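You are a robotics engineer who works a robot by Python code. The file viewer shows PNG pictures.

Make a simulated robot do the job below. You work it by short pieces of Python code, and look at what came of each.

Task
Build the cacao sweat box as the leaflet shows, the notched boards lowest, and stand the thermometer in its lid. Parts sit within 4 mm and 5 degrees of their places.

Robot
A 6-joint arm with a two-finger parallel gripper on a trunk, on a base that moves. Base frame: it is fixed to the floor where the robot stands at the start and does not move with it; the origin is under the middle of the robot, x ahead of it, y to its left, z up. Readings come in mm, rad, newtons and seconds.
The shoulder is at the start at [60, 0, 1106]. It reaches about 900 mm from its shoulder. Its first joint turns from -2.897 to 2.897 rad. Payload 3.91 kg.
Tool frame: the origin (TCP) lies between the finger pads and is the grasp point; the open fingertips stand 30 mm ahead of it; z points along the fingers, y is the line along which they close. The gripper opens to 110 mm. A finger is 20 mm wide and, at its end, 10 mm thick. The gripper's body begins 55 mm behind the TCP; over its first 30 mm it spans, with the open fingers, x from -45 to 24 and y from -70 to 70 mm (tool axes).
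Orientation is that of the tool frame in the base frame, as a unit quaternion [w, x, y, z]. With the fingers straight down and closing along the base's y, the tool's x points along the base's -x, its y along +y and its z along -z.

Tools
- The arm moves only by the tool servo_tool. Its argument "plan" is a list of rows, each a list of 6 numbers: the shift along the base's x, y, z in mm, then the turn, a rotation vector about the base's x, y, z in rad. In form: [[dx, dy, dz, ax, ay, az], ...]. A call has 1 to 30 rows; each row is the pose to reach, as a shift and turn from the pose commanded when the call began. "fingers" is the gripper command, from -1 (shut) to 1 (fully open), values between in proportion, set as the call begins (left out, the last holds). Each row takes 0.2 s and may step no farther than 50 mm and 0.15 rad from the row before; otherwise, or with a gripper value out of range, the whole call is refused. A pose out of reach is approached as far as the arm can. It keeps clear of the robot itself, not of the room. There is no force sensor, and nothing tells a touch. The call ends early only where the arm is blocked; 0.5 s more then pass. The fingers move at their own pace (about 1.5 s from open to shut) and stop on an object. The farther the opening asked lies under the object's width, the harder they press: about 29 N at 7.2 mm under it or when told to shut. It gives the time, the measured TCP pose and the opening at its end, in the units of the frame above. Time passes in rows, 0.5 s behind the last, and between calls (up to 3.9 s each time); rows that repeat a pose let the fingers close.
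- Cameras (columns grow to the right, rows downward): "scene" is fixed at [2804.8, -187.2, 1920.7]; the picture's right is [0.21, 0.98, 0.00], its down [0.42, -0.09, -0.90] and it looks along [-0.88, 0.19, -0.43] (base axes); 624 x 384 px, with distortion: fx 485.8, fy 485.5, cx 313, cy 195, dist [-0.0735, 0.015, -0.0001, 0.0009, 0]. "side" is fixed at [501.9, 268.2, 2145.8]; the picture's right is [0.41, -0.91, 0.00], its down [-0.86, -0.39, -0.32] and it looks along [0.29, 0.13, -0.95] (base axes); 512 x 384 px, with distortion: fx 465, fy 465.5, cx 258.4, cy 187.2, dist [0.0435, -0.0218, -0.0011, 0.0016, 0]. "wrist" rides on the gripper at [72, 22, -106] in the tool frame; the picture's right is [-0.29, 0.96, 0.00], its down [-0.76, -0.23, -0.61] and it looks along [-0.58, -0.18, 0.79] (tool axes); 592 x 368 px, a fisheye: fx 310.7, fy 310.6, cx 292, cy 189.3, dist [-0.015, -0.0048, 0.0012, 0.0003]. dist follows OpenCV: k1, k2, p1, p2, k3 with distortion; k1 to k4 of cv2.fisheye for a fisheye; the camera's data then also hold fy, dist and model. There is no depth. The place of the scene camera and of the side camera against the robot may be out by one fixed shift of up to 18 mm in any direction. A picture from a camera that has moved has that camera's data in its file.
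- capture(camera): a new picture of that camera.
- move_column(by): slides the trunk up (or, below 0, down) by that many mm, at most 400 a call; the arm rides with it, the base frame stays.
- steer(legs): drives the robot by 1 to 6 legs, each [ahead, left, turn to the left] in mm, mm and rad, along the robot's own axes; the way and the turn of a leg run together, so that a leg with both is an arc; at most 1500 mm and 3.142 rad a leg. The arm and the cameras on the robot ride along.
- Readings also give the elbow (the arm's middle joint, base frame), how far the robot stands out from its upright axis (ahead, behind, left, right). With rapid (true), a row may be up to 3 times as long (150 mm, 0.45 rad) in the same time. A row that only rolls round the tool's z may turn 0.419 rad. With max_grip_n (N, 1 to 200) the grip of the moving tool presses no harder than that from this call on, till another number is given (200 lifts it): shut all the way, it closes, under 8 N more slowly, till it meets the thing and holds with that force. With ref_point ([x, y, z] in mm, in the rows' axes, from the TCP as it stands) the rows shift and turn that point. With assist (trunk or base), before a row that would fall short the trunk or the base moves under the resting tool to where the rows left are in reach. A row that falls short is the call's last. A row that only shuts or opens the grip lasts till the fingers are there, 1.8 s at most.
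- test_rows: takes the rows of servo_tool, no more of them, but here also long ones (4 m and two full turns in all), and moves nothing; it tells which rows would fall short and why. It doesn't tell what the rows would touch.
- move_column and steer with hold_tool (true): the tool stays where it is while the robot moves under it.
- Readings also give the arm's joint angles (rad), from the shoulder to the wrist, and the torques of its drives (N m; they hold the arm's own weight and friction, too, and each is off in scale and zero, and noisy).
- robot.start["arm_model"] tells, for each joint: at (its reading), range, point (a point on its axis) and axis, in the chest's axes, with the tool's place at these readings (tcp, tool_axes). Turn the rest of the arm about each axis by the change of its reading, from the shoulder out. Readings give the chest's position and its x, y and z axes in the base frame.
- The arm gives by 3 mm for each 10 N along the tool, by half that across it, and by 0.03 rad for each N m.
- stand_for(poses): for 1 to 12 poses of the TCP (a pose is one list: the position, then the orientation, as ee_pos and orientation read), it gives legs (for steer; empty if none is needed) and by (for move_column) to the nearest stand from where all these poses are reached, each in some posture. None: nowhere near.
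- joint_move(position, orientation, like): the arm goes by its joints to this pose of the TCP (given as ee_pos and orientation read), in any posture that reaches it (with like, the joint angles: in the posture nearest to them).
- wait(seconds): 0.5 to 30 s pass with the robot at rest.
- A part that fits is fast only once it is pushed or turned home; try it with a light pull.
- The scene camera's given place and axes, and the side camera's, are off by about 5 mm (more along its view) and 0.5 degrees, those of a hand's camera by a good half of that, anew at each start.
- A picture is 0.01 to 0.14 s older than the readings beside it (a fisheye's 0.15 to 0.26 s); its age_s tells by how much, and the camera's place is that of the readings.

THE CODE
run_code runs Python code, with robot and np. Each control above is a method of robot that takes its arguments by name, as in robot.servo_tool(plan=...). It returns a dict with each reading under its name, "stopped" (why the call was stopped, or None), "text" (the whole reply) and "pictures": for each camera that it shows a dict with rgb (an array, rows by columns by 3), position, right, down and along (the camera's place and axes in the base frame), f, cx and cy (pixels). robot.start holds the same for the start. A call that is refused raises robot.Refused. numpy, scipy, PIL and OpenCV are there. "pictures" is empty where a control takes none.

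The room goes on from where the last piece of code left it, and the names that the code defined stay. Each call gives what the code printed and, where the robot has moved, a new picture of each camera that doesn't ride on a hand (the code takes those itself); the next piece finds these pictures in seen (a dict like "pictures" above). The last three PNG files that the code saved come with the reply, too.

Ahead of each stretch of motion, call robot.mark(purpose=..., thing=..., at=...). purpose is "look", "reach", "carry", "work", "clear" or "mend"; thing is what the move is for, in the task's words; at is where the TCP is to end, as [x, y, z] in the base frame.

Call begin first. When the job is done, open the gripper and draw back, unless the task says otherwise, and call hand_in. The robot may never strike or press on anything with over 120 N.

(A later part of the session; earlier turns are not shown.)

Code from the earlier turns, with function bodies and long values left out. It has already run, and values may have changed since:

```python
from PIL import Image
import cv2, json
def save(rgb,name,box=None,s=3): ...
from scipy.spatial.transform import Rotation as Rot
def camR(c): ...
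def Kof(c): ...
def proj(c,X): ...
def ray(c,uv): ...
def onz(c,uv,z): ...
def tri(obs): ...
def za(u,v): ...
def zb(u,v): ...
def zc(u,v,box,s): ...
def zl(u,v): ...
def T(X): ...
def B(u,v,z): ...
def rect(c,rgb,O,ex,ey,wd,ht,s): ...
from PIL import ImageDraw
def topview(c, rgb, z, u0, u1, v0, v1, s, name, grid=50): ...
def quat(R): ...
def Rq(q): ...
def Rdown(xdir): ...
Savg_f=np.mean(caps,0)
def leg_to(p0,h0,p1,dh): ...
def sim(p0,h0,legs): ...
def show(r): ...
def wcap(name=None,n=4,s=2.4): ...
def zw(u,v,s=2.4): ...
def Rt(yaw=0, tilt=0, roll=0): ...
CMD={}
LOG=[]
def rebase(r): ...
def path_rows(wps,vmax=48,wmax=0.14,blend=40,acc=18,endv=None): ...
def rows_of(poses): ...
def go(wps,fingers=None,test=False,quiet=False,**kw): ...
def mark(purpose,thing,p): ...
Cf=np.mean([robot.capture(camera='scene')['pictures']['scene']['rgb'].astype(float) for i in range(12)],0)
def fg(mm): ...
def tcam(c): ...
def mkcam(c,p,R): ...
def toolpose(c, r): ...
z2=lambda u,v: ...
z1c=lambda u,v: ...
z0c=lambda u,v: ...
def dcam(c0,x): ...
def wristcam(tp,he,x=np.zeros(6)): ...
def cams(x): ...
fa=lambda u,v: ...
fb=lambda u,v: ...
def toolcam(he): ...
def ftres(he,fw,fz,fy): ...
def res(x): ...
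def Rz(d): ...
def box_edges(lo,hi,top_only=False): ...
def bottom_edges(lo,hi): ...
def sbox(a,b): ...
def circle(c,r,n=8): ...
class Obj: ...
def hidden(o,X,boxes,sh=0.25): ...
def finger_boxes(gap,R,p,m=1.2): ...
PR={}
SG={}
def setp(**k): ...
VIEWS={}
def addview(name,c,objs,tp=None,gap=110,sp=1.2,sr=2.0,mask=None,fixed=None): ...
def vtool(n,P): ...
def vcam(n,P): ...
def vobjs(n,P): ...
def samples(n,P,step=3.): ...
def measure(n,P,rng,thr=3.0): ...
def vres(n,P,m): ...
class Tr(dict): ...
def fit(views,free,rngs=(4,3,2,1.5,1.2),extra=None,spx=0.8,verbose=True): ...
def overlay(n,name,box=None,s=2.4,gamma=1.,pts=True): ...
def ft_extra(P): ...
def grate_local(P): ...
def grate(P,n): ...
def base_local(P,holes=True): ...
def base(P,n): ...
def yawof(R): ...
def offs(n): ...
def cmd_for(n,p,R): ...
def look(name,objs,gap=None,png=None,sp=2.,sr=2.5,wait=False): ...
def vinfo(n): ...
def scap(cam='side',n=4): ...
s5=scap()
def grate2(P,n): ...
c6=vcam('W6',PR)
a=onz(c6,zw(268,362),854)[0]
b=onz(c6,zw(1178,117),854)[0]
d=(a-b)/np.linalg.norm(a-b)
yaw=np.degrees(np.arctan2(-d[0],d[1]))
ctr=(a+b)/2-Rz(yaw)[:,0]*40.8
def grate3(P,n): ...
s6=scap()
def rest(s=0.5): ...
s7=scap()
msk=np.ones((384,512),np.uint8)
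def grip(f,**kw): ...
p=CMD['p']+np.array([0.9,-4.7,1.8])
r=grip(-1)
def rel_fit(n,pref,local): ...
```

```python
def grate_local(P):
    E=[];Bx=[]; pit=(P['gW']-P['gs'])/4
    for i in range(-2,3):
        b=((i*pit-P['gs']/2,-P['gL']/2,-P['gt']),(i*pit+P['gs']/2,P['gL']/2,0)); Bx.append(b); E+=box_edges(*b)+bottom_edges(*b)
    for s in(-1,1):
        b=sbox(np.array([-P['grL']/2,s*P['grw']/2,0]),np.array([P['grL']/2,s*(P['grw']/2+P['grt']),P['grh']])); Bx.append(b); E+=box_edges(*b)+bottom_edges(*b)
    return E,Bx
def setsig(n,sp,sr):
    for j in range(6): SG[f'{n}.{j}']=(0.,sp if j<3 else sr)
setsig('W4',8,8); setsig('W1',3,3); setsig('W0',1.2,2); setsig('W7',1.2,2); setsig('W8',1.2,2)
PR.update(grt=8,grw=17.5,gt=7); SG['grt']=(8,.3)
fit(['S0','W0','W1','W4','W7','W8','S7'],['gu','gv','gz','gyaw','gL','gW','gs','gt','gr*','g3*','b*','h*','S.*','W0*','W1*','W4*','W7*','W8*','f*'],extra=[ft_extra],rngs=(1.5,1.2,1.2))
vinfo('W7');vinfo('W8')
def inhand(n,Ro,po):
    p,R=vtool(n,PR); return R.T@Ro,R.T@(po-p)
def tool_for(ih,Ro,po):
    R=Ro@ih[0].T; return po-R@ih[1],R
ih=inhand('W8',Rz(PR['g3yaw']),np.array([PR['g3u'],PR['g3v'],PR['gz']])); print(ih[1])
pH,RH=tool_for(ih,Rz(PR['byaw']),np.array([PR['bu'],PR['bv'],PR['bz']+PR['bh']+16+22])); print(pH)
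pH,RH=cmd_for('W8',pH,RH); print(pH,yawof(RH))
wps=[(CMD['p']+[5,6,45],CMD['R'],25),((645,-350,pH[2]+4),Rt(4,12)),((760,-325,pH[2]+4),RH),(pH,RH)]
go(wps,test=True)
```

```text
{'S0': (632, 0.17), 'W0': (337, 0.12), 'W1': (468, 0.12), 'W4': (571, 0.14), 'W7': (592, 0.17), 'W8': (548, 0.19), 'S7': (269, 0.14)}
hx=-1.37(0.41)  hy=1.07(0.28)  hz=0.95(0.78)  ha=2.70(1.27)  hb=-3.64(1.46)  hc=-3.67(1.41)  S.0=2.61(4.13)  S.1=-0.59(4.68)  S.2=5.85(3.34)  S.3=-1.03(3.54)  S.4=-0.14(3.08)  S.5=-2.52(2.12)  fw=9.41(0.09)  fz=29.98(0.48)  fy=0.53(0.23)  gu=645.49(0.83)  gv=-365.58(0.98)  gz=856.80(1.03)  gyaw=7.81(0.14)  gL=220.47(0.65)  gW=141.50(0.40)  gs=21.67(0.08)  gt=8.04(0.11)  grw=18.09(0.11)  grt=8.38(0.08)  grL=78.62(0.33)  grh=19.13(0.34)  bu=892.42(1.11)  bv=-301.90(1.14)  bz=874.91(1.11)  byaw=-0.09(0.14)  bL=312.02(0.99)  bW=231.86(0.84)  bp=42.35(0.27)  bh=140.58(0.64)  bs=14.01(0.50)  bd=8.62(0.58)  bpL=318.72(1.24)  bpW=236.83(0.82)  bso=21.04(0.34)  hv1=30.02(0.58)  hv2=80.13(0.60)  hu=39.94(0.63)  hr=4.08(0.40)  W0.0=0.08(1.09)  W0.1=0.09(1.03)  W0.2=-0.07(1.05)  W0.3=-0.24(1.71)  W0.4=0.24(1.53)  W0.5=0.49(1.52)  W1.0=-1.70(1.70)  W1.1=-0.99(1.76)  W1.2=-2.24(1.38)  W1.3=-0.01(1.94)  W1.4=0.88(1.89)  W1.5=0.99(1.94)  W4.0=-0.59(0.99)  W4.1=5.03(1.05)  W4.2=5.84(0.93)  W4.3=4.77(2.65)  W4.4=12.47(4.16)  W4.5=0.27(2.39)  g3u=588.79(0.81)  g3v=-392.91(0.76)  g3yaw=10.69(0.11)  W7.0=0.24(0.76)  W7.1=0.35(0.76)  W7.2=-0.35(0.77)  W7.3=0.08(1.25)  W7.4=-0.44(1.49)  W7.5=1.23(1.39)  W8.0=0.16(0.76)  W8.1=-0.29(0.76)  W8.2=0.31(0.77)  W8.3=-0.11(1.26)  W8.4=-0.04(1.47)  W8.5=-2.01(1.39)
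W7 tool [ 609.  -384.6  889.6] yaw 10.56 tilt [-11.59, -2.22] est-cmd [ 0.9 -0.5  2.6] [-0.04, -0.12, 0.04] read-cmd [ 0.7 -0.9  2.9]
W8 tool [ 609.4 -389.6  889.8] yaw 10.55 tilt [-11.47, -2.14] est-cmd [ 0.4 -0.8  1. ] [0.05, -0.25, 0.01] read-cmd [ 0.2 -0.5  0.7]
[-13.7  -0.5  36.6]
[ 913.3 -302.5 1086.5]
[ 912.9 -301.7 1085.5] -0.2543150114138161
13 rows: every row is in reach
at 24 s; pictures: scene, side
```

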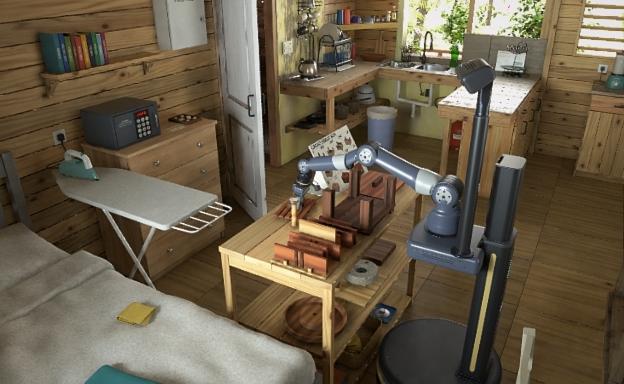

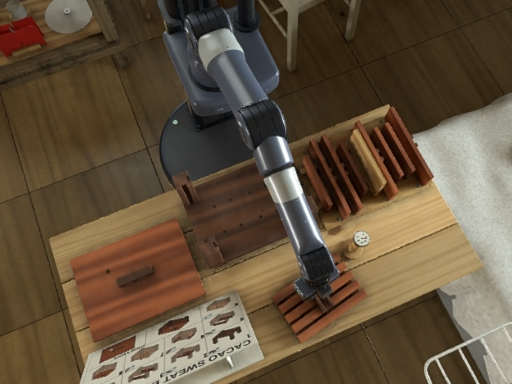

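```python
mark('carry','the grate',pH)
r=go(wps,vmax=42); r=rest()
def held(local,pref):
    def f(P,n):
        p,R=vtool(n,P); x=np.array([P[f'{pref}.{i}'] for i in range(6)]); R0,p0=HELD[pref]
        return Obj(*local(P),R@Rot.from_rotvec(x[3:]*1e-3).as_matrix()@R0,p+R@(p0+x[:3]))
    return f
HELD={}
def sethold(pref,ih,sp=(1.5,0.7,1.5),sr=(10,15,8)):
    HELD[pref]=ih
    for i in range(6): PR[f'{pref}.{i}']=0.; SG[f'{pref}.{i}']=(0.,(tuple(sp)+tuple(sr))[i])
def gethold(pref):
    x=np.array([PR[f'{pref}.{i}'] for i in range(6)]); R0,p0=HELD[pref]; return Rot.from_rotvec(x[3:]*1e-3).as_matrix()@R0,p0+x[:3]
def heldpose(pref,n):
    p,R=vtool(n,PR); R0,p0=gethold(pref); return R@R0,p+R@p0
sethold('HG',ih)
look('W9',[held(grate_local,'HG'),base],sp=1.2,sr=2)
fit(['W9'],['HG.*'],rngs=(4,3,2,1.5)); overlay('W9','a.png',gamma=0.7); vinfo('W9')
Ro,po=heldpose('HG','W9'); print(po,np.degrees(Rot.from_matrix(Ro).as_rotvec()).round(2).tolist())
```

```text
t 28.4 stop None tcp [ 913.3 -301.9 1086.2] yaw -0.01 tilt(u,v) -11.60 0.26 gap 33.7 base [1384.3 -381.5] -2.314
   j [0.22, 0.316, 0.0, 1.709, 0.056, 0.915, -0.246] tq [-0.79, -11.0, -0.3, -7.0, 0.05, -0.25, 0.03] trunk [-546.0, 44.0]
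   read-cmd [ 0.4 -0.2  0.7] [0.3, -0.31, 0.18]
{'W9': (817, 0.38)}
HG.0=0.51(0.06)  HG.1=0.23(0.05)  HG.2=-0.83(0.11)  HG.3=-5.27(1.15)  HG.4=6.66(1.54)  HG.5=-2.19(0.71)
W9 tool [ 913.9 -302.3 1085.5] yaw 0.05 tilt [-11.73, 0.11] est-cmd [ 1.  -0.6  0. ] [0.16, -0.19, 0.27] read-cmd [ 1.  -0.6  0. ]
[ 893.7 -301.9 1053.2] [-0.15, -0.32, 0.35]
at 29 s; pictures: scene, side, a.png
```

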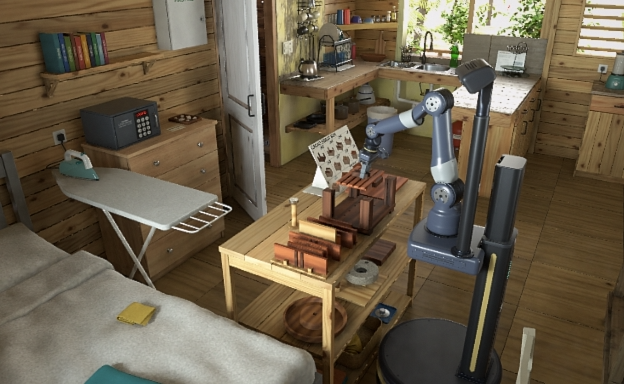

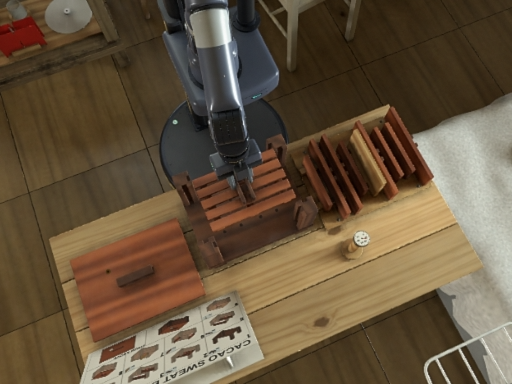

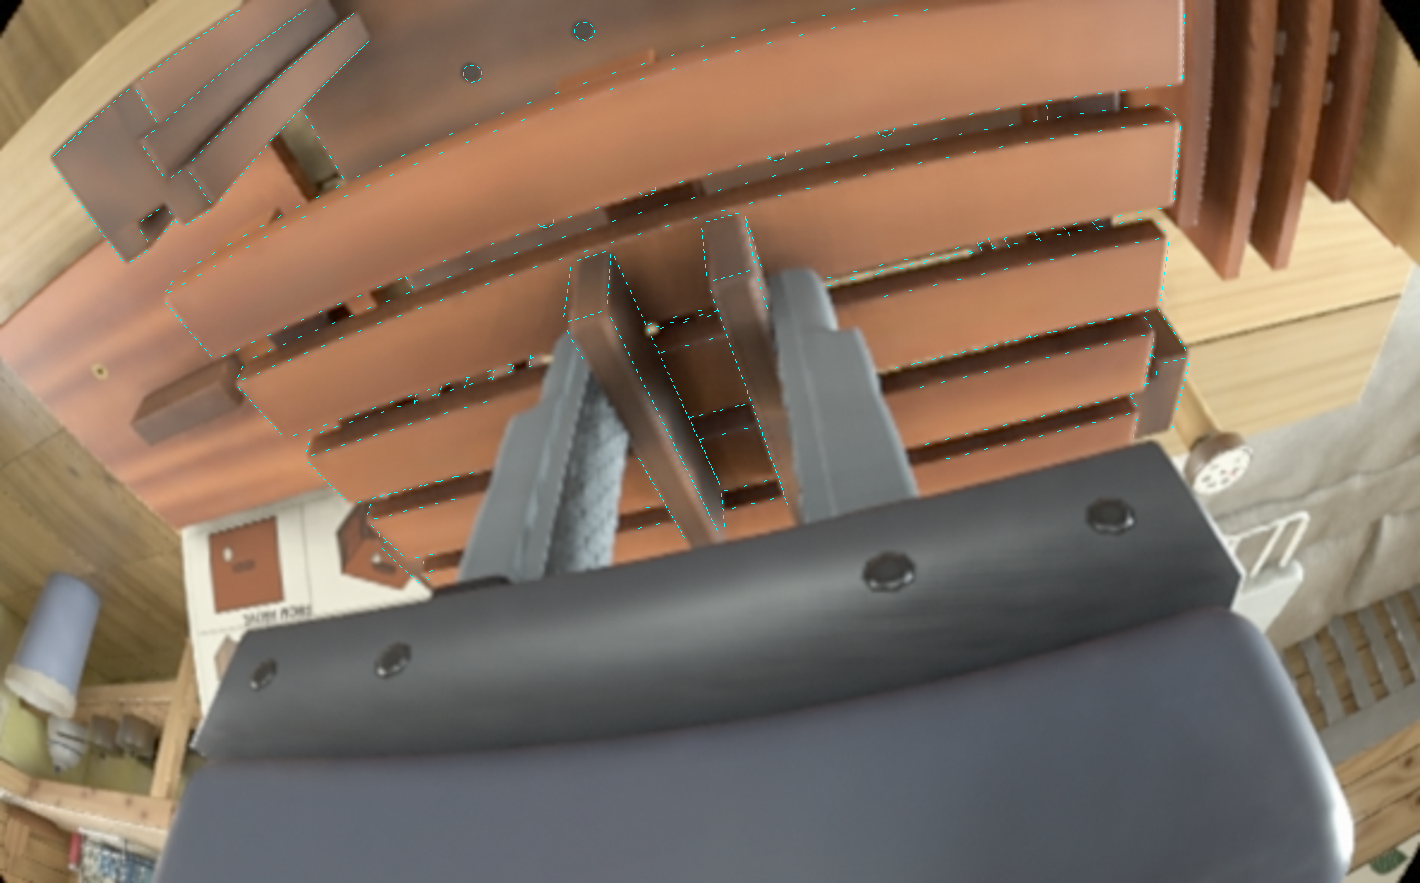

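```python
fit(['W9'],['HG.*','W9.*'],rngs=(2,1.5,1.2)); vinfo('W9')
Ro,po=heldpose('HG','W9'); print(po,np.degrees(Rot.from_matrix(Ro).as_rotvec()).round(2).tolist())
pT,RT=cmd_for('W9',*tool_for(gethold('HG'),Rz(PR['byaw']),np.array([PR['bu'],PR['bv'],PR['bz']+16])))
print(pT,CMD['p'])
mark('carry','the grate',pT)
r=go([(np.r_[pT[:2],CMD['p'][2]-12],RT,12),(pT+[0,0,15],RT,32),(pT+[0,0,0.5],RT,7)],blend=6,endv=3); r=rest()
look('W10',[held(grate_local,'HG'),base],sp=1.2,sr=2)
fit(['W10'],['HG.*','W10.*'],rngs=(3,2,1.5,1.2)); overlay('W10','a.png',gamma=0.7); vinfo('W10')
Ro,po=heldpose('HG','W10'); print(po-[PR['bu'],PR['bv'],PR['bz']],np.degrees(Rot.from_matrix(Ro).as_rotvec()).round(2).tolist())
```

```text
{'W9': (759, 0.28)}
HG.0=0.53(0.06)  HG.1=0.22(0.05)  HG.2=-0.86(0.11)  HG.3=-5.58(1.15)  HG.4=6.84(1.53)  HG.5=-2.41(0.72)  W9.0=-0.39(0.21)  W9.1=-0.36(0.36)  W9.2=1.07(0.19)  W9.3=-1.04(1.50)  W9.4=1.04(1.20)  W9.5=-1.69(1.12)
W9 tool [ 913.5 -302.6 1086.6] yaw -0.06 tilt [-11.78, 0.07] est-cmd [ 0.6 -1.   1.1] [0.1, -0.13, 0.17] read-cmd [ 1.  -0.6  0. ]
[ 893.3 -302.3 1054.3] [-0.23, -0.27, 0.27]
[ 912.2 -301.5  922. ] [ 912.9 -301.7 1085.5]
t 30.9 stop None tcp [ 911.7 -303.2  925.6] yaw -0.54 tilt(u,v) -12.14 0.19 gap 33.4 base [1384.3 -381.5] -2.314
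   j [0.22, 0.651, 0.0, 1.848, 0.101, 0.435, -0.297] tq [-0.73, -12.79, -0.3, -2.69, -0.09, -0.26, 0.08] trunk [-546.0, 44.0]
   read-cmd [-0.5 -1.6  3.1] [-0.11, -0.03, 0.05]
{'W10': (756, 0.22)}
HG.0=0.58(0.05)  HG.1=0.25(0.05)  HG.2=-0.74(0.09)  HG.3=-7.40(1.03)  HG.4=15.98(1.34)  HG.5=-2.06(0.64)  W10.0=0.26(0.09)  W10.1=0.23(0.24)  W10.2=0.29(0.17)  W10.3=0.73(0.84)  W10.4=1.51(1.44)  W10.5=0.67(1.10)
W10 tool [ 912.  -302.   925.7] yaw -0.50 tilt [-12.27, 0.18] est-cmd [-0.2 -0.5  3.2] [-0.11, 0.1, 0.1] read-cmd [-0.4 -0.7  2.9]
[-0.9  0.4 18.6] [-0.32, -0.3, -0.16]
at 31 s; pictures: scene, side, a.png
```

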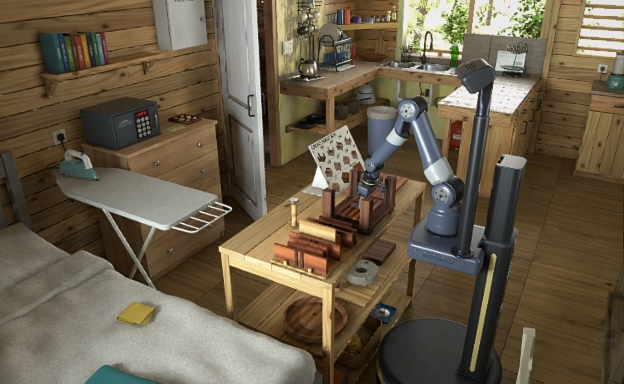

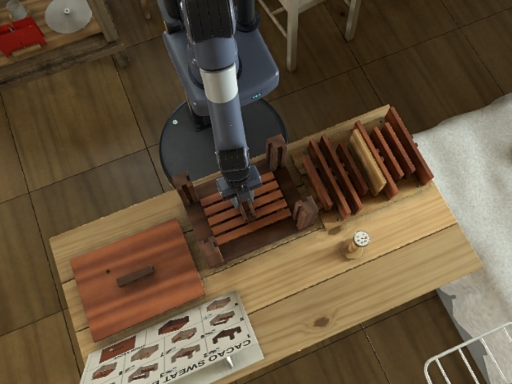

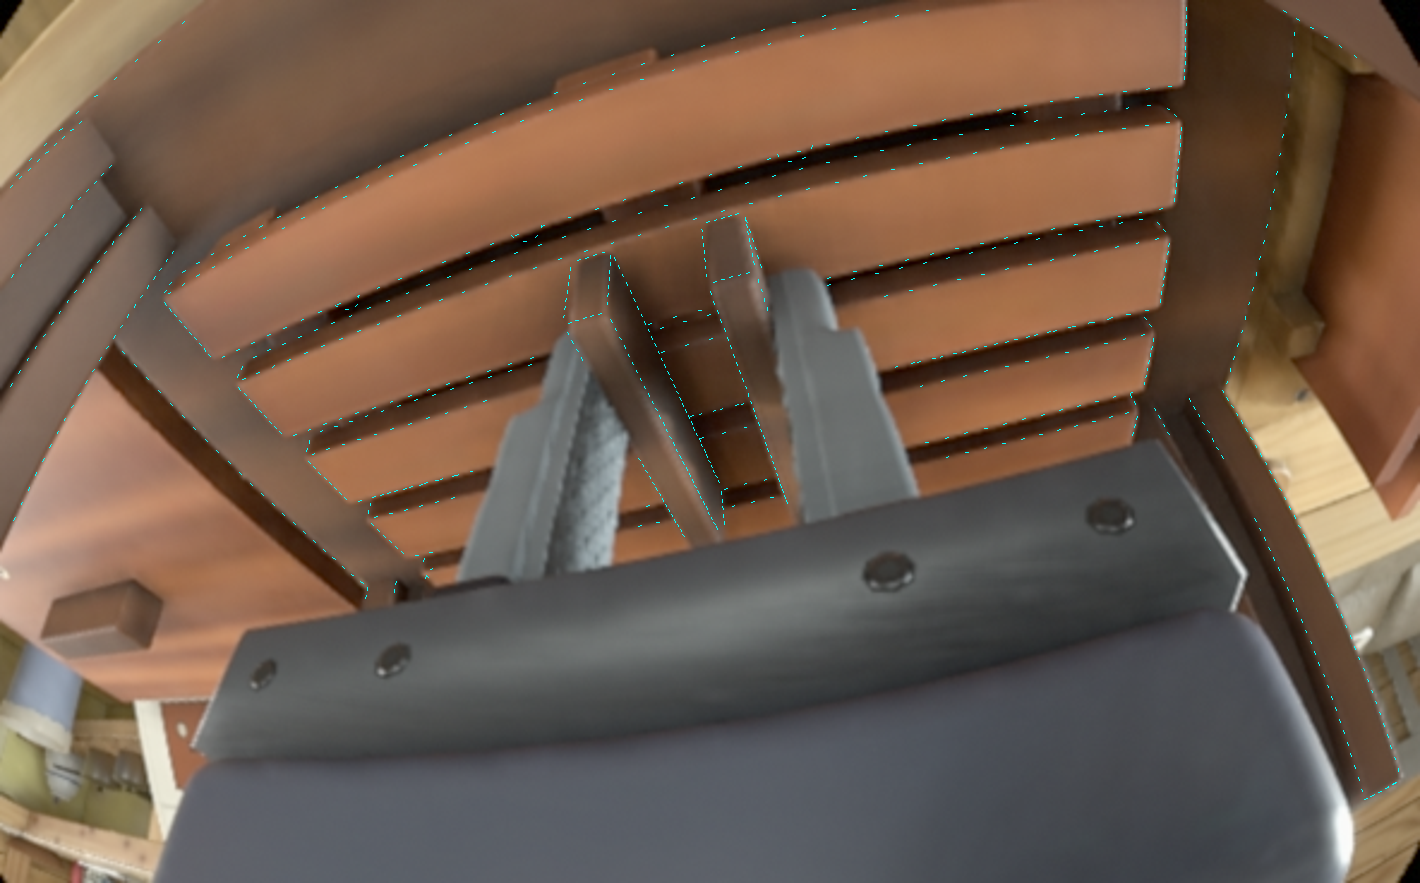

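```python
# second in-hand pose for W10 (it shifted on contact)
sethold('HG2',gethold('HG')); VIEWS['W10']['objs']=[held(grate_local,'HG2'),base]
fit(['W9'],['HG.*'],rngs=(1.5,1.2),verbose=False)
setp(LL=(242,3),SL=(163,3),BH=(70,1.5),BT=(12,1),DL=(172,4),DH=(117,4),DT=(12,1.5),rw=(17,2),rt=(10,2),rh=(8,2),rz=(847,4))
ORDER=['S1','L1','L2','S2','D','L3','S3','S4','L4']
for i,b in enumerate(ORDER): setp(**{f'{b}u':(880,4),f'{b}v':(-519-37.3*i,4),f'{b}y':(0,0.7),f'{b}l':(0,1.5)})
def board_local(kind):
    # origin: middle of the bottom edge; x along the board, z up, ribs on -y
    def f(P):
        L,H,Tk={'L':(lambda:(P['LL'],P['BH'],P['BT'])),'S':(lambda:(P['SL'],P['BH'],P['BT'])),'D':(lambda:(P['DL'],P['DH'],P['DT']))}[kind]()
        b=((-L/2,-Tk/2,0),(L/2,Tk/2,H)); Bx=[b]; E=box_edges(*b)+bottom_edges(*b)
        if kind=='L':
            for s in(-1,1):
                b=sbox(np.array([s*P['rw']/2,-Tk/2,0]),np.array([s*(P['rw']/2+P['rt']),-Tk/2-P['rh'],H])); Bx.append(b); E+=box_edges(*b)
        return E,Bx
    return f
def rackpose(P,b): return Rz(P[b+'y'])@Rot.from_euler('x',P[b+'l'],degrees=True).as_matrix(),np.array([P[b+'u'],P[b+'v'],P['rz']])
def rackboard(b): return lambda P,n: Obj(*board_local(b[0])(P),*rackpose(P,b))
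RB={b:rackboard(b) for b in ORDER}
addview('S0r',dict(rgbf=Savg_f),list(RB.values())+[base],fixed='S')
VIEWS['C0']['objs']=list(RB.values())+[base]
fit(['C0'],['C.*'],rngs=(2,1.5,1.2))
overlay('S0r','a.png',(280,95,445,245),7); overlay('C0','b.png',(262,165,402,290),9)
VIEWS['W9']['objs']=[held(grate_local,'HG'),base]+list(RB.values()); overlay('W9','c.png',(470,0,592,140),8,gamma=0.7)
```

```text
{'C0': (182, 0.26)}
C.0=-3.47(6.65)  C.1=-1.32(4.14)  C.2=-0.43(7.71)  C.3=7.05(2.92)  C.4=2.28(4.28)  C.5=0.71(2.29)
at 31 s; pictures: a.png, b.png, c.png
```

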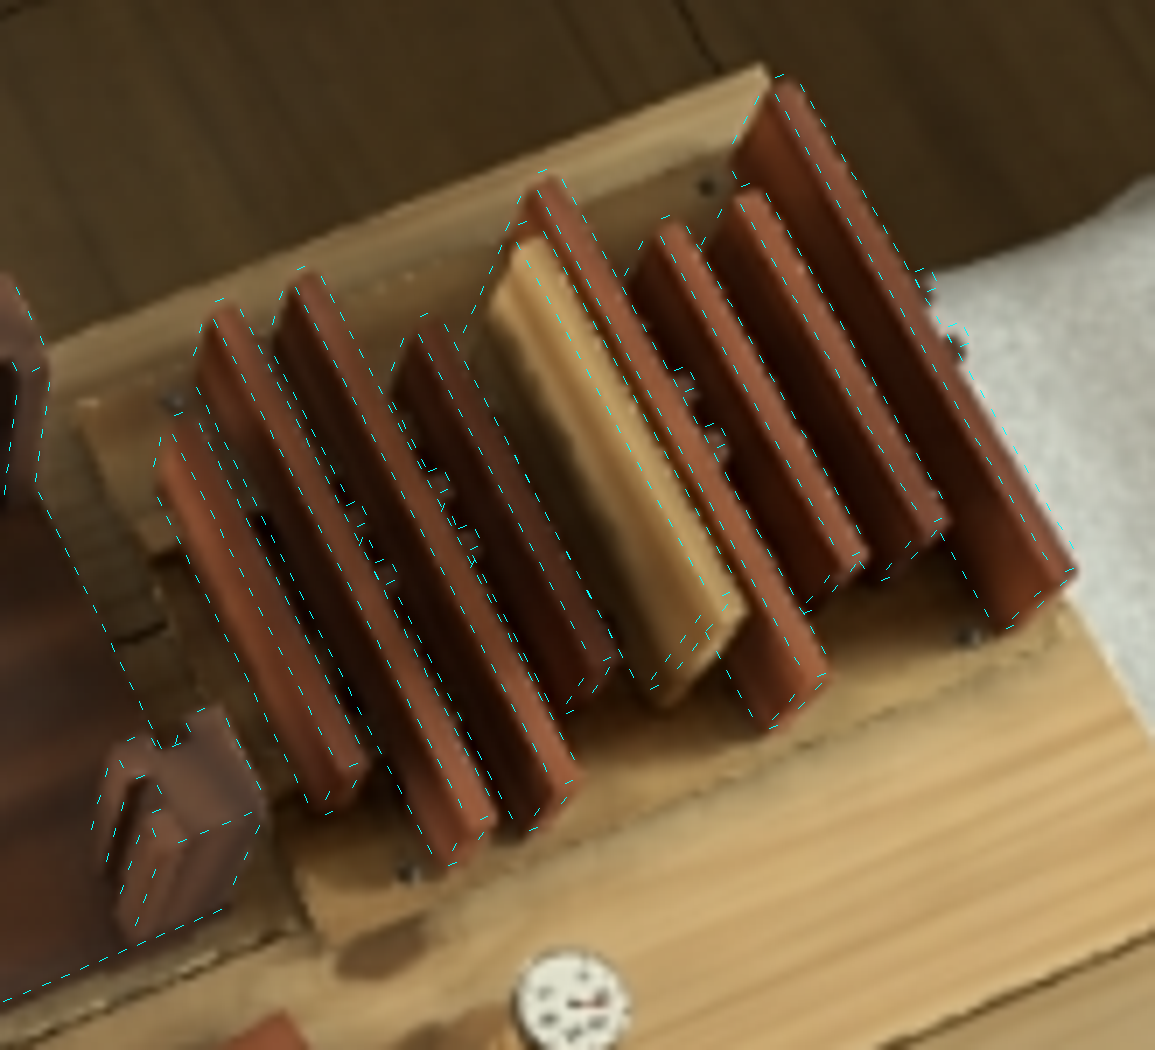

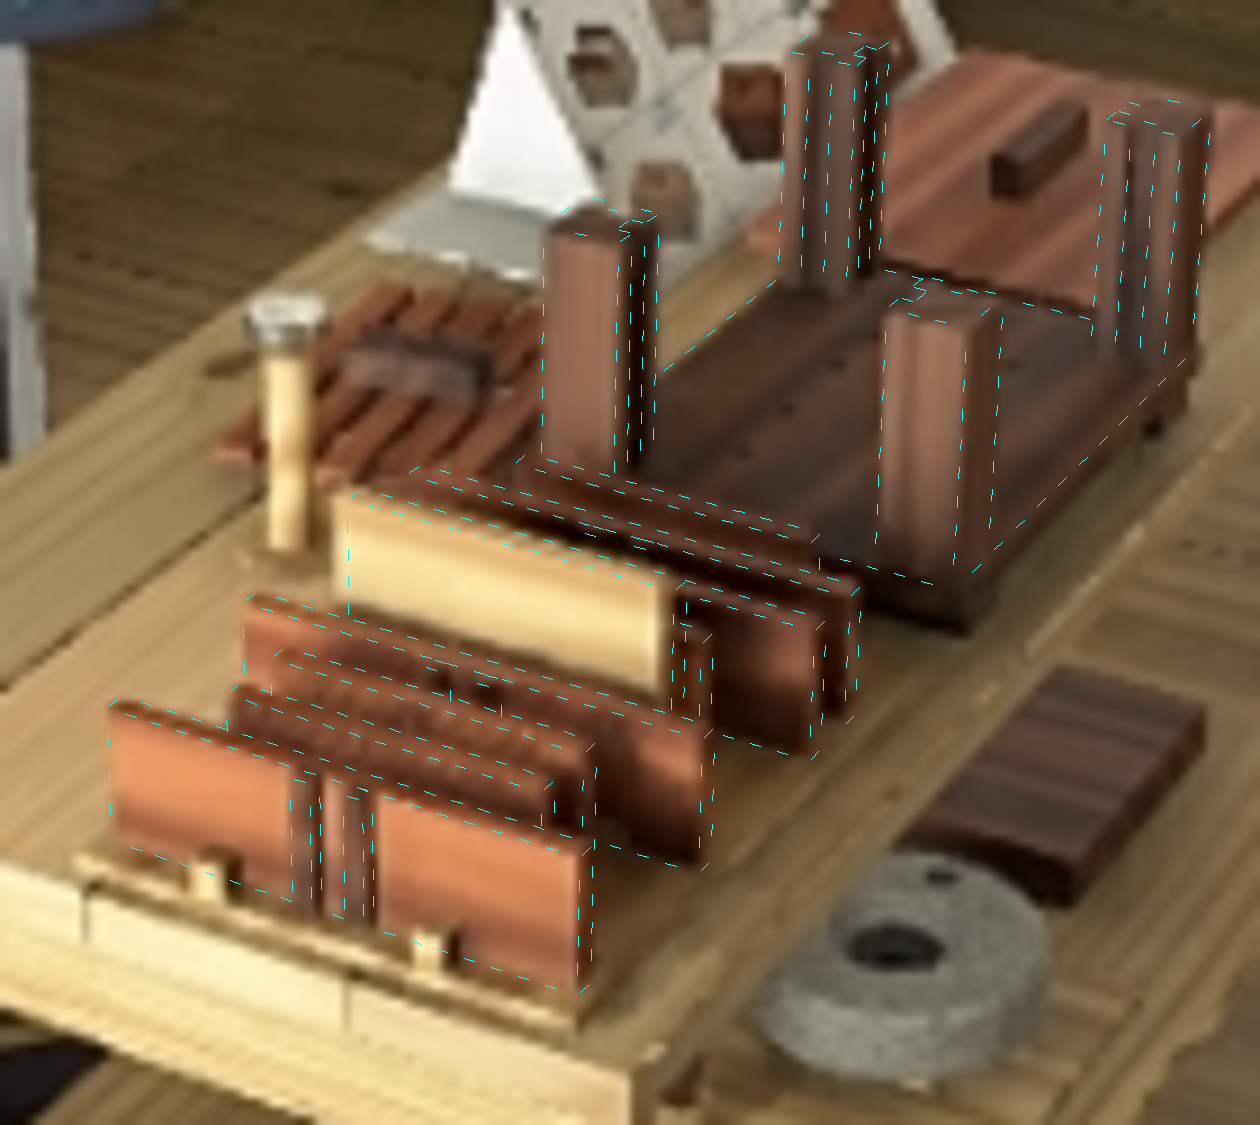

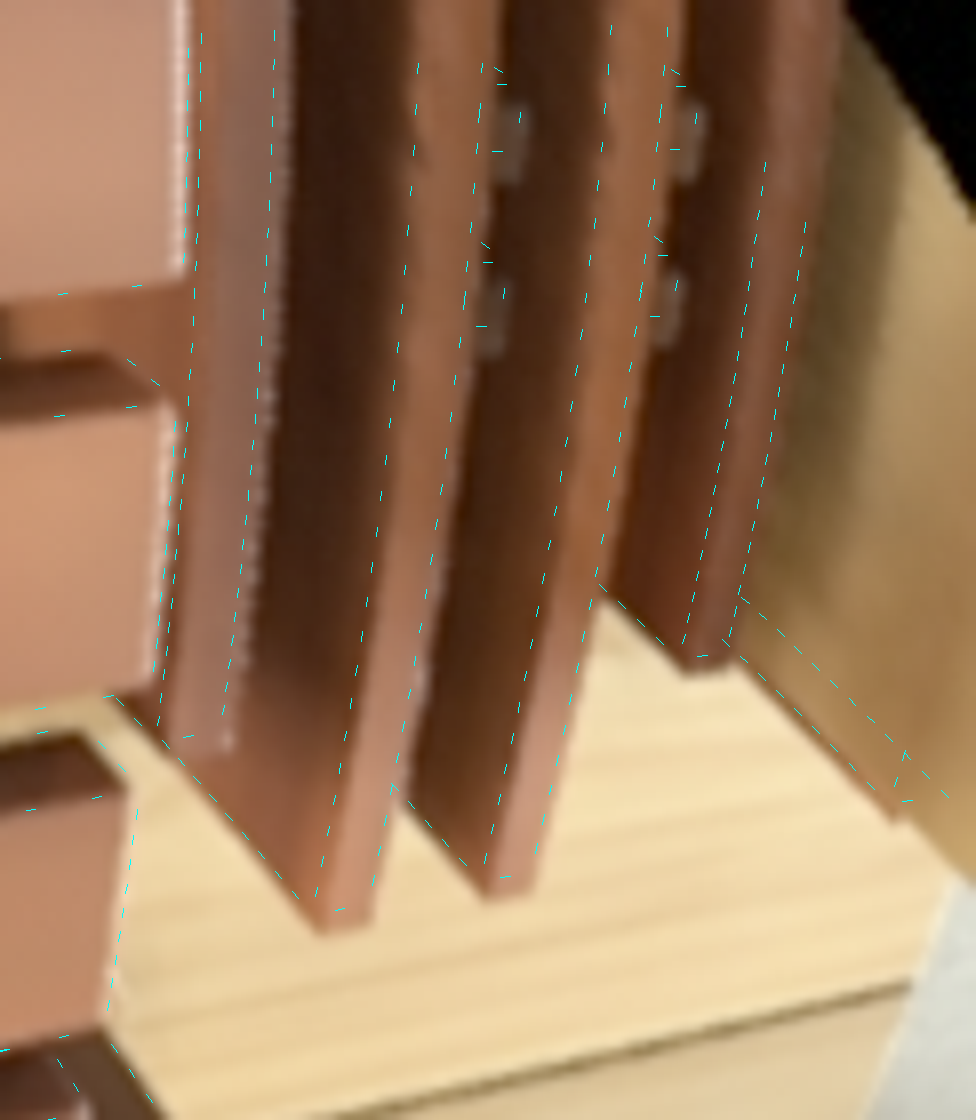

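```python
for i,b in enumerate(ORDER): PR[b+'u']=877.5; PR[b+'v']=-520.5-37.05*i; SG[b+'u']=(877.5,3); SG[b+'v']=(PR[b+'v'],3)
PR['Du']=872.5; SG['Du']=(872.5,3); PR['Dv']=-669.5
RK=[b+'*' for b in ORDER]
fit(['S0r','C0','W9'],RK+['LL','SL','BH','BT','rw','rt','rh','rz','C.*'],rngs=(2,1.5,1.2),verbose=False)
print({b:(round(PR[b+'u'],1),round(PR[b+'v'],1),round(PR[b+'y'],2),round(PR[b+'l'],2)) for b in ORDER},{k:round(PR[k],1) for k in['LL','SL','BH','BT','DL','DH','DT','rw','rt','rh','rz']})
mark('clear','the grate',CMD['p']+[0,0,60])
r=grip(fg(46))
mark('reach','the first notched long board',(885,-490,1045))
r=go([(CMD['p']+[0,0,45],CMD['R'],30),((900,-330,1045),Rt(0,5)),((885,-490,1045),Rt(0))]); r=rest()
setp(g5u=(PR['bu'],3),g5v=(PR['bv'],3),g5yaw=(0,1),g5z=(PR['bz']+18,1.5))
def grate5(P,n): return Obj(*grate_local(P),Rz(P['g5yaw']),np.array([P['g5u'],P['g5v'],P['g5z']]))
look('W11',[grate5,base]+list(RB.values()),sp=1.2,sr=2)
fit(['W11'],['W11.*','g5*'],rngs=(3,2,1.5,1.2)); vinfo('W11'); overlay('W11','a.png',gamma=0.7)
def gsave(n,name,box,s,g=0.5,mx=200):
    save((255*np.clip(VIEWS[n]['img']/mx,0,1)**g).astype(np.uint8),name,box,s)
gsave('W11','b.png',(240,0,560,200),4.4)
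```

```text
{'S1': (np.float64(877.7), np.float64(-520.3), np.float64(-0.1), np.float64(-1.14)), 'L1': (np.float64(876.7), np.float64(-556.4), np.float64(0.34), np.float64(-1.07)), 'L2': (np.float64(877.1), np.float64(-593.1), np.float64(0.12), np.float64(-0.84)), 'S2': (np.float64(878.3), np.float64(-629.9), np.float64(0.16), np.float64(-1.07)), 'D': (np.float64(870.8), np.float64(-666.5), np.float64(0.29), np.float64(-0.13)), 'L3': (np.float64(876.6), np.float64(-703.6), np.float64(0.02), np.float64(-0.52)), 'S3': (np.float64(876.3), np.float64(-740.7), np.float64(-0.03), np.float64(-0.69)), 'S4': (np.float64(876.9), np.float64(-777.7), np.float64(-0.06), np.float64(-0.81)), 'L4': (np.float64(876.3), np.float64(-814.0), np.float64(-0.37), np.float64(-0.51))} {'LL': np.float64(239.5), 'SL': np.float64(161.2), 'BH': np.float64(70.4), 'BT': np.float64(12.1), 'DL': np.float64(172.0), 'DH': np.float64(114.9), 'DT': np.float64(12.3), 'rw': np.float64(16.9), 'rt': np.float64(10.0), 'rh': np.float64(7.0), 'rz': np.float64(850.1)}
t 31.9 stop None tcp [ 910.6 -301.3  925.8] yaw -0.65 tilt(u,v) -12.15 0.20 gap 45.1 base [1384.4 -381.5] -2.314
   j [0.222, 0.651, 0.0, 1.848, 0.103, 0.433, -0.3] tq [-1.95, -10.95, -0.36, -2.92, 0.24, -0.05, 0.04] trunk [-546.0, 44.0]
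   read-cmd [-1.6  0.3  3.3]
t 34.0 stop None tcp [ 884.1 -491.5 1046. ] yaw 0.20 tilt(u,v) 0.35 0.22 gap 45.4 base [1384.3 -381.5] -2.314
   j [-0.241, 0.548, 0.0, 1.497, -0.002, 1.101, 0.239] tq [-0.3, -13.66, -0.47, -6.29, 0.08, 0.03, -0.08] trunk [-546.0, 44.0]
   read-cmd [-0.9 -1.5  1. ] [0.22, -0.35, 0.2]
{'W11': (1488, 0.24)}
g5u=890.64(0.11)  g5v=-301.39(0.21)  g5yaw=-0.43(0.05)  g5z=892.58(0.28)  W11.0=0.12(0.15)  W11.1=1.00(0.08)  W11.2=0.54(0.10)  W11.3=0.33(0.42)  W11.4=1.46(0.94)  W11.5=1.12(0.34)
W11 tool [ 884.5 -490.7 1046.4] yaw 0.22 tilt [0.08, 0.1] est-cmd [-0.5 -0.7  1.4] [0.1, -0.08, 0.22] read-cmd [-0.6 -1.7  0.9]
at 34 s; pictures: scene, side, a.png, b.png
```

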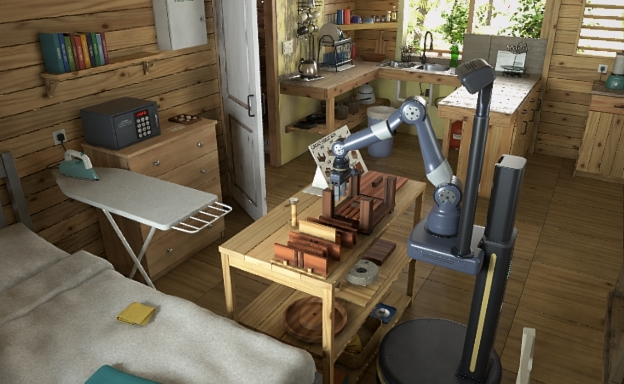

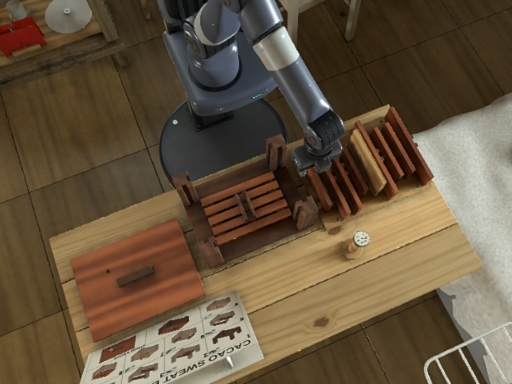

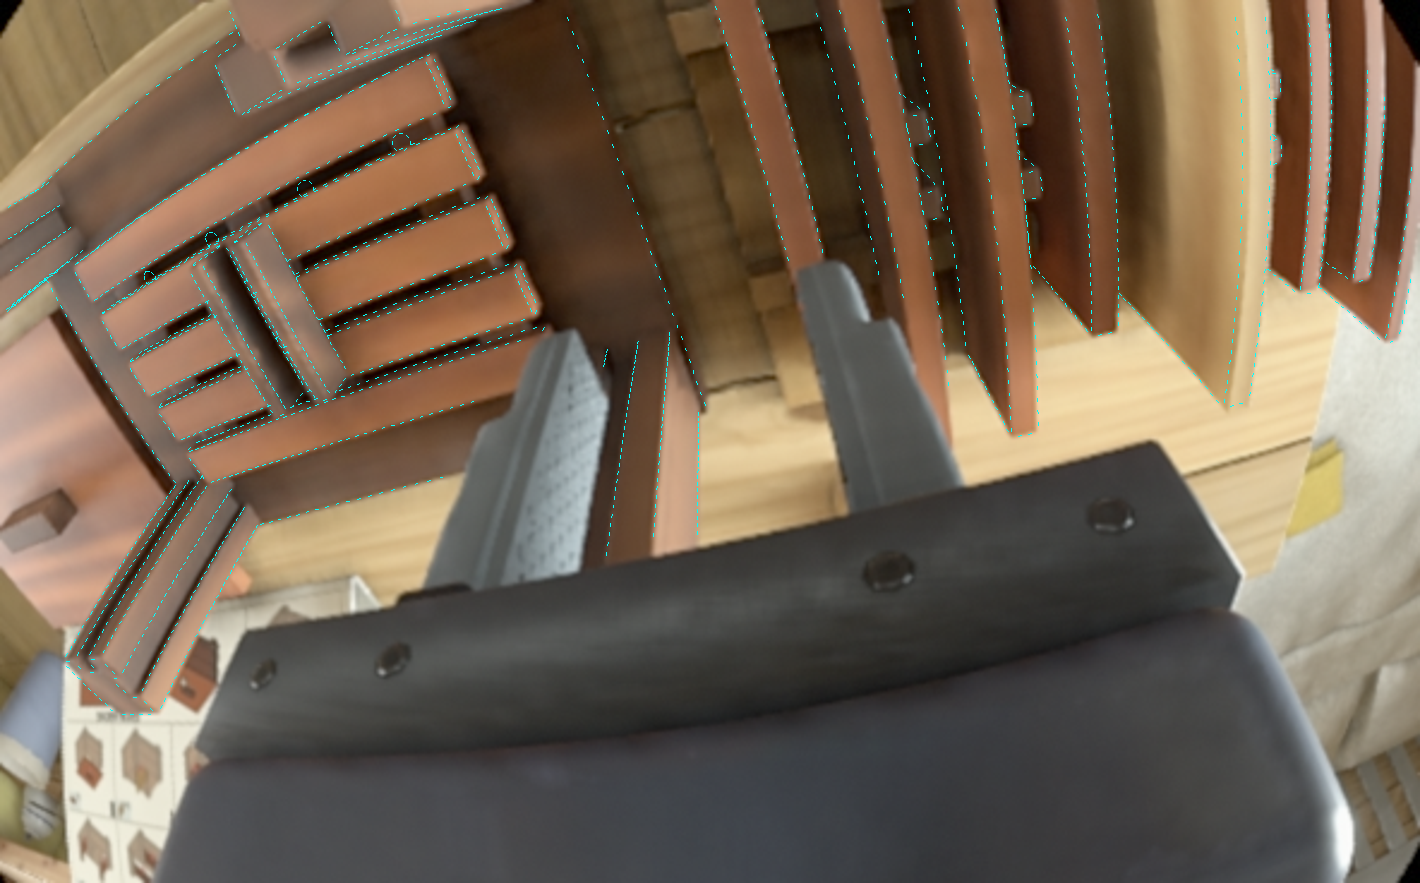

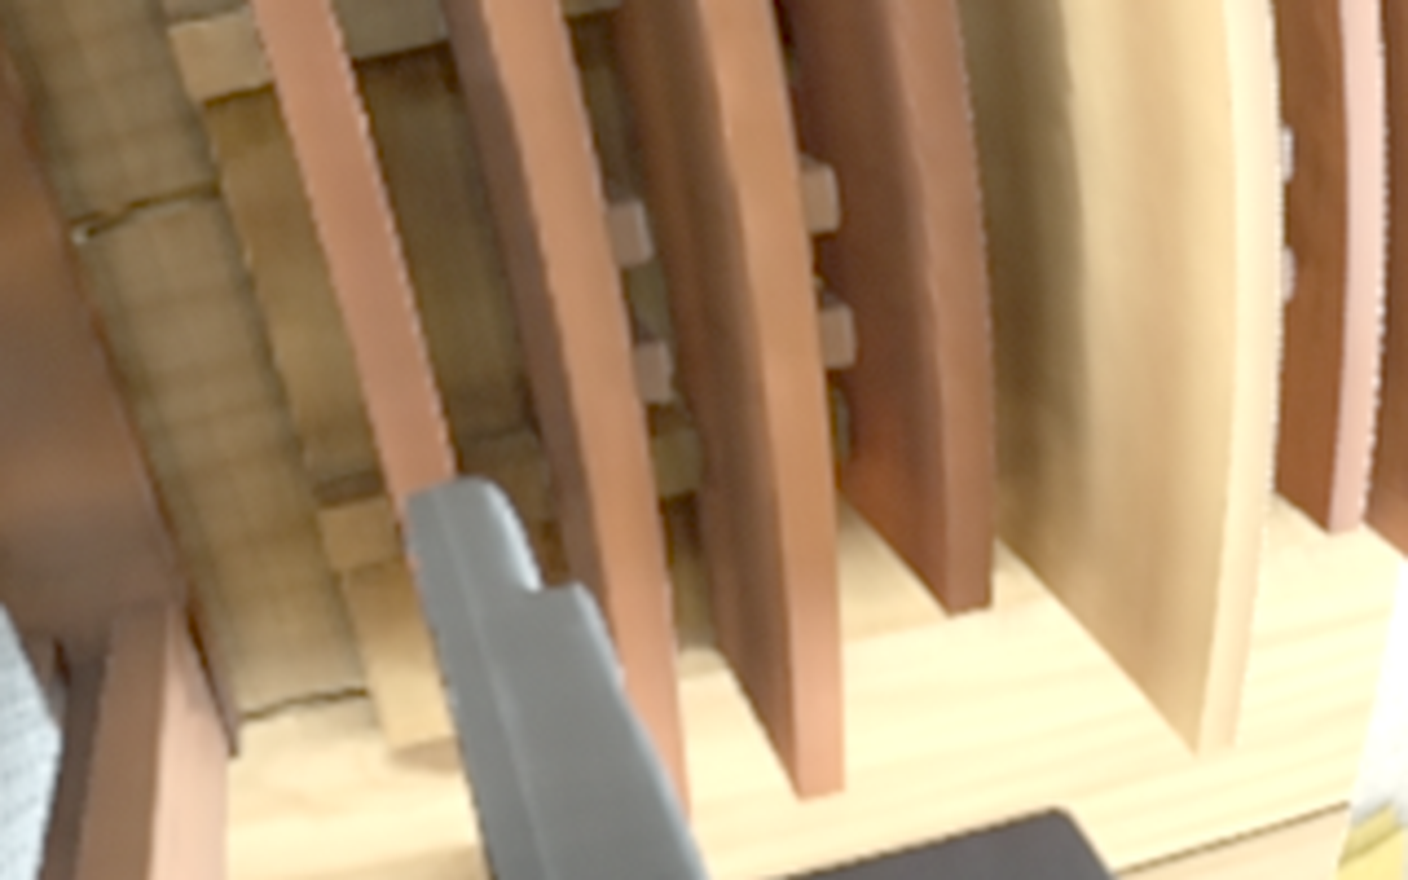

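```python
fit(['W11','W9','S0r','C0'],RK+['LL','SL','BH','BT','rw','rt','rh','rz','C.*','W11.*'],rngs=(1.5,1.2),verbose=False)
print({b:(round(float(PR[b+'u']),1),round(float(PR[b+'v']),1),round(float(PR[b+'y']),2),round(float(PR[b+'l']),2)) for b in ORDER},{k:round(float(PR[k]),1) for k in['LL','SL','BH','BT','DL','DH','DT','rw','rt','rh','rz']})
def face(n,b,side=1,s=4.6,g=0.5,mx=150,lo=-25):
    R,p=rackpose(PR,b); img=(255*np.clip(VIEWS[n]['img']/mx,0,1)**g).astype(np.uint8)
    a=rect(vcam(n,PR),img,p+R@np.array([140,side*6,50]),-R[:,0],-R[:,2],280,50-lo,s)
    im=Image.fromarray(a); d=ImageDraw.Draw(im); d.text((3,3),f'{n} {b} {side}',fill=(0,255,255))
    for x in range(-120,121,20): d.line([((140-x)*s,50*s),((140-x)*s+3,50*s)],fill=(0,255,255)); d.text(((140-x)*s,(48-lo)*s-8),str(x),fill=(0,255,255))
    return np.array(im)
VIEWS['W11']['img']=wcap(n=16)['rgbf']; VIEWS['C0']['img']=Cf
Image.fromarray(np.vstack([face('W11','L1'),face('W11','L2'),face('W11','S2')])).save('a.png')
Image.fromarray(np.vstack([face('C0','L2',-1,mx=200),face('C0','L3',-1,mx=200),face('C0','L4',-1,mx=250,g=1)])).save('b.png')
Image.fromarray(np.vstack([face('W10','S1',mx=200),face('S0r','L1'),face('S0r','L2')])).save('c.png')
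```

```text
{'S1': (877.4, -520.1, 0.03, -1.11), 'L1': (876.9, -557.2, 0.1, -1.56), 'L2': (877.4, -592.7, 0.11, -0.57), 'S2': (878.0, -630.0, -0.08, -0.86), 'D': (871.2, -666.6, 0.16, -0.23), 'L3': (877.0, -703.4, 0.01, -0.42), 'S3': (877.7, -740.7, 0.11, -0.69), 'S4': (877.3, -778.3, 0.12, -1.27), 'L4': (877.4, -814.3, -0.24, -0.6)} {'LL': 239.0, 'SL': 160.3, 'BH': 70.1, 'BT': 12.2, 'DL': 171.5, 'DH': 115.7, 'DT': 12.3, 'rw': 16.8, 'rt': 10.1, 'rh': 6.9, 'rz': 850.5}
at 34 s; pictures: a.png, b.png, c.png
```

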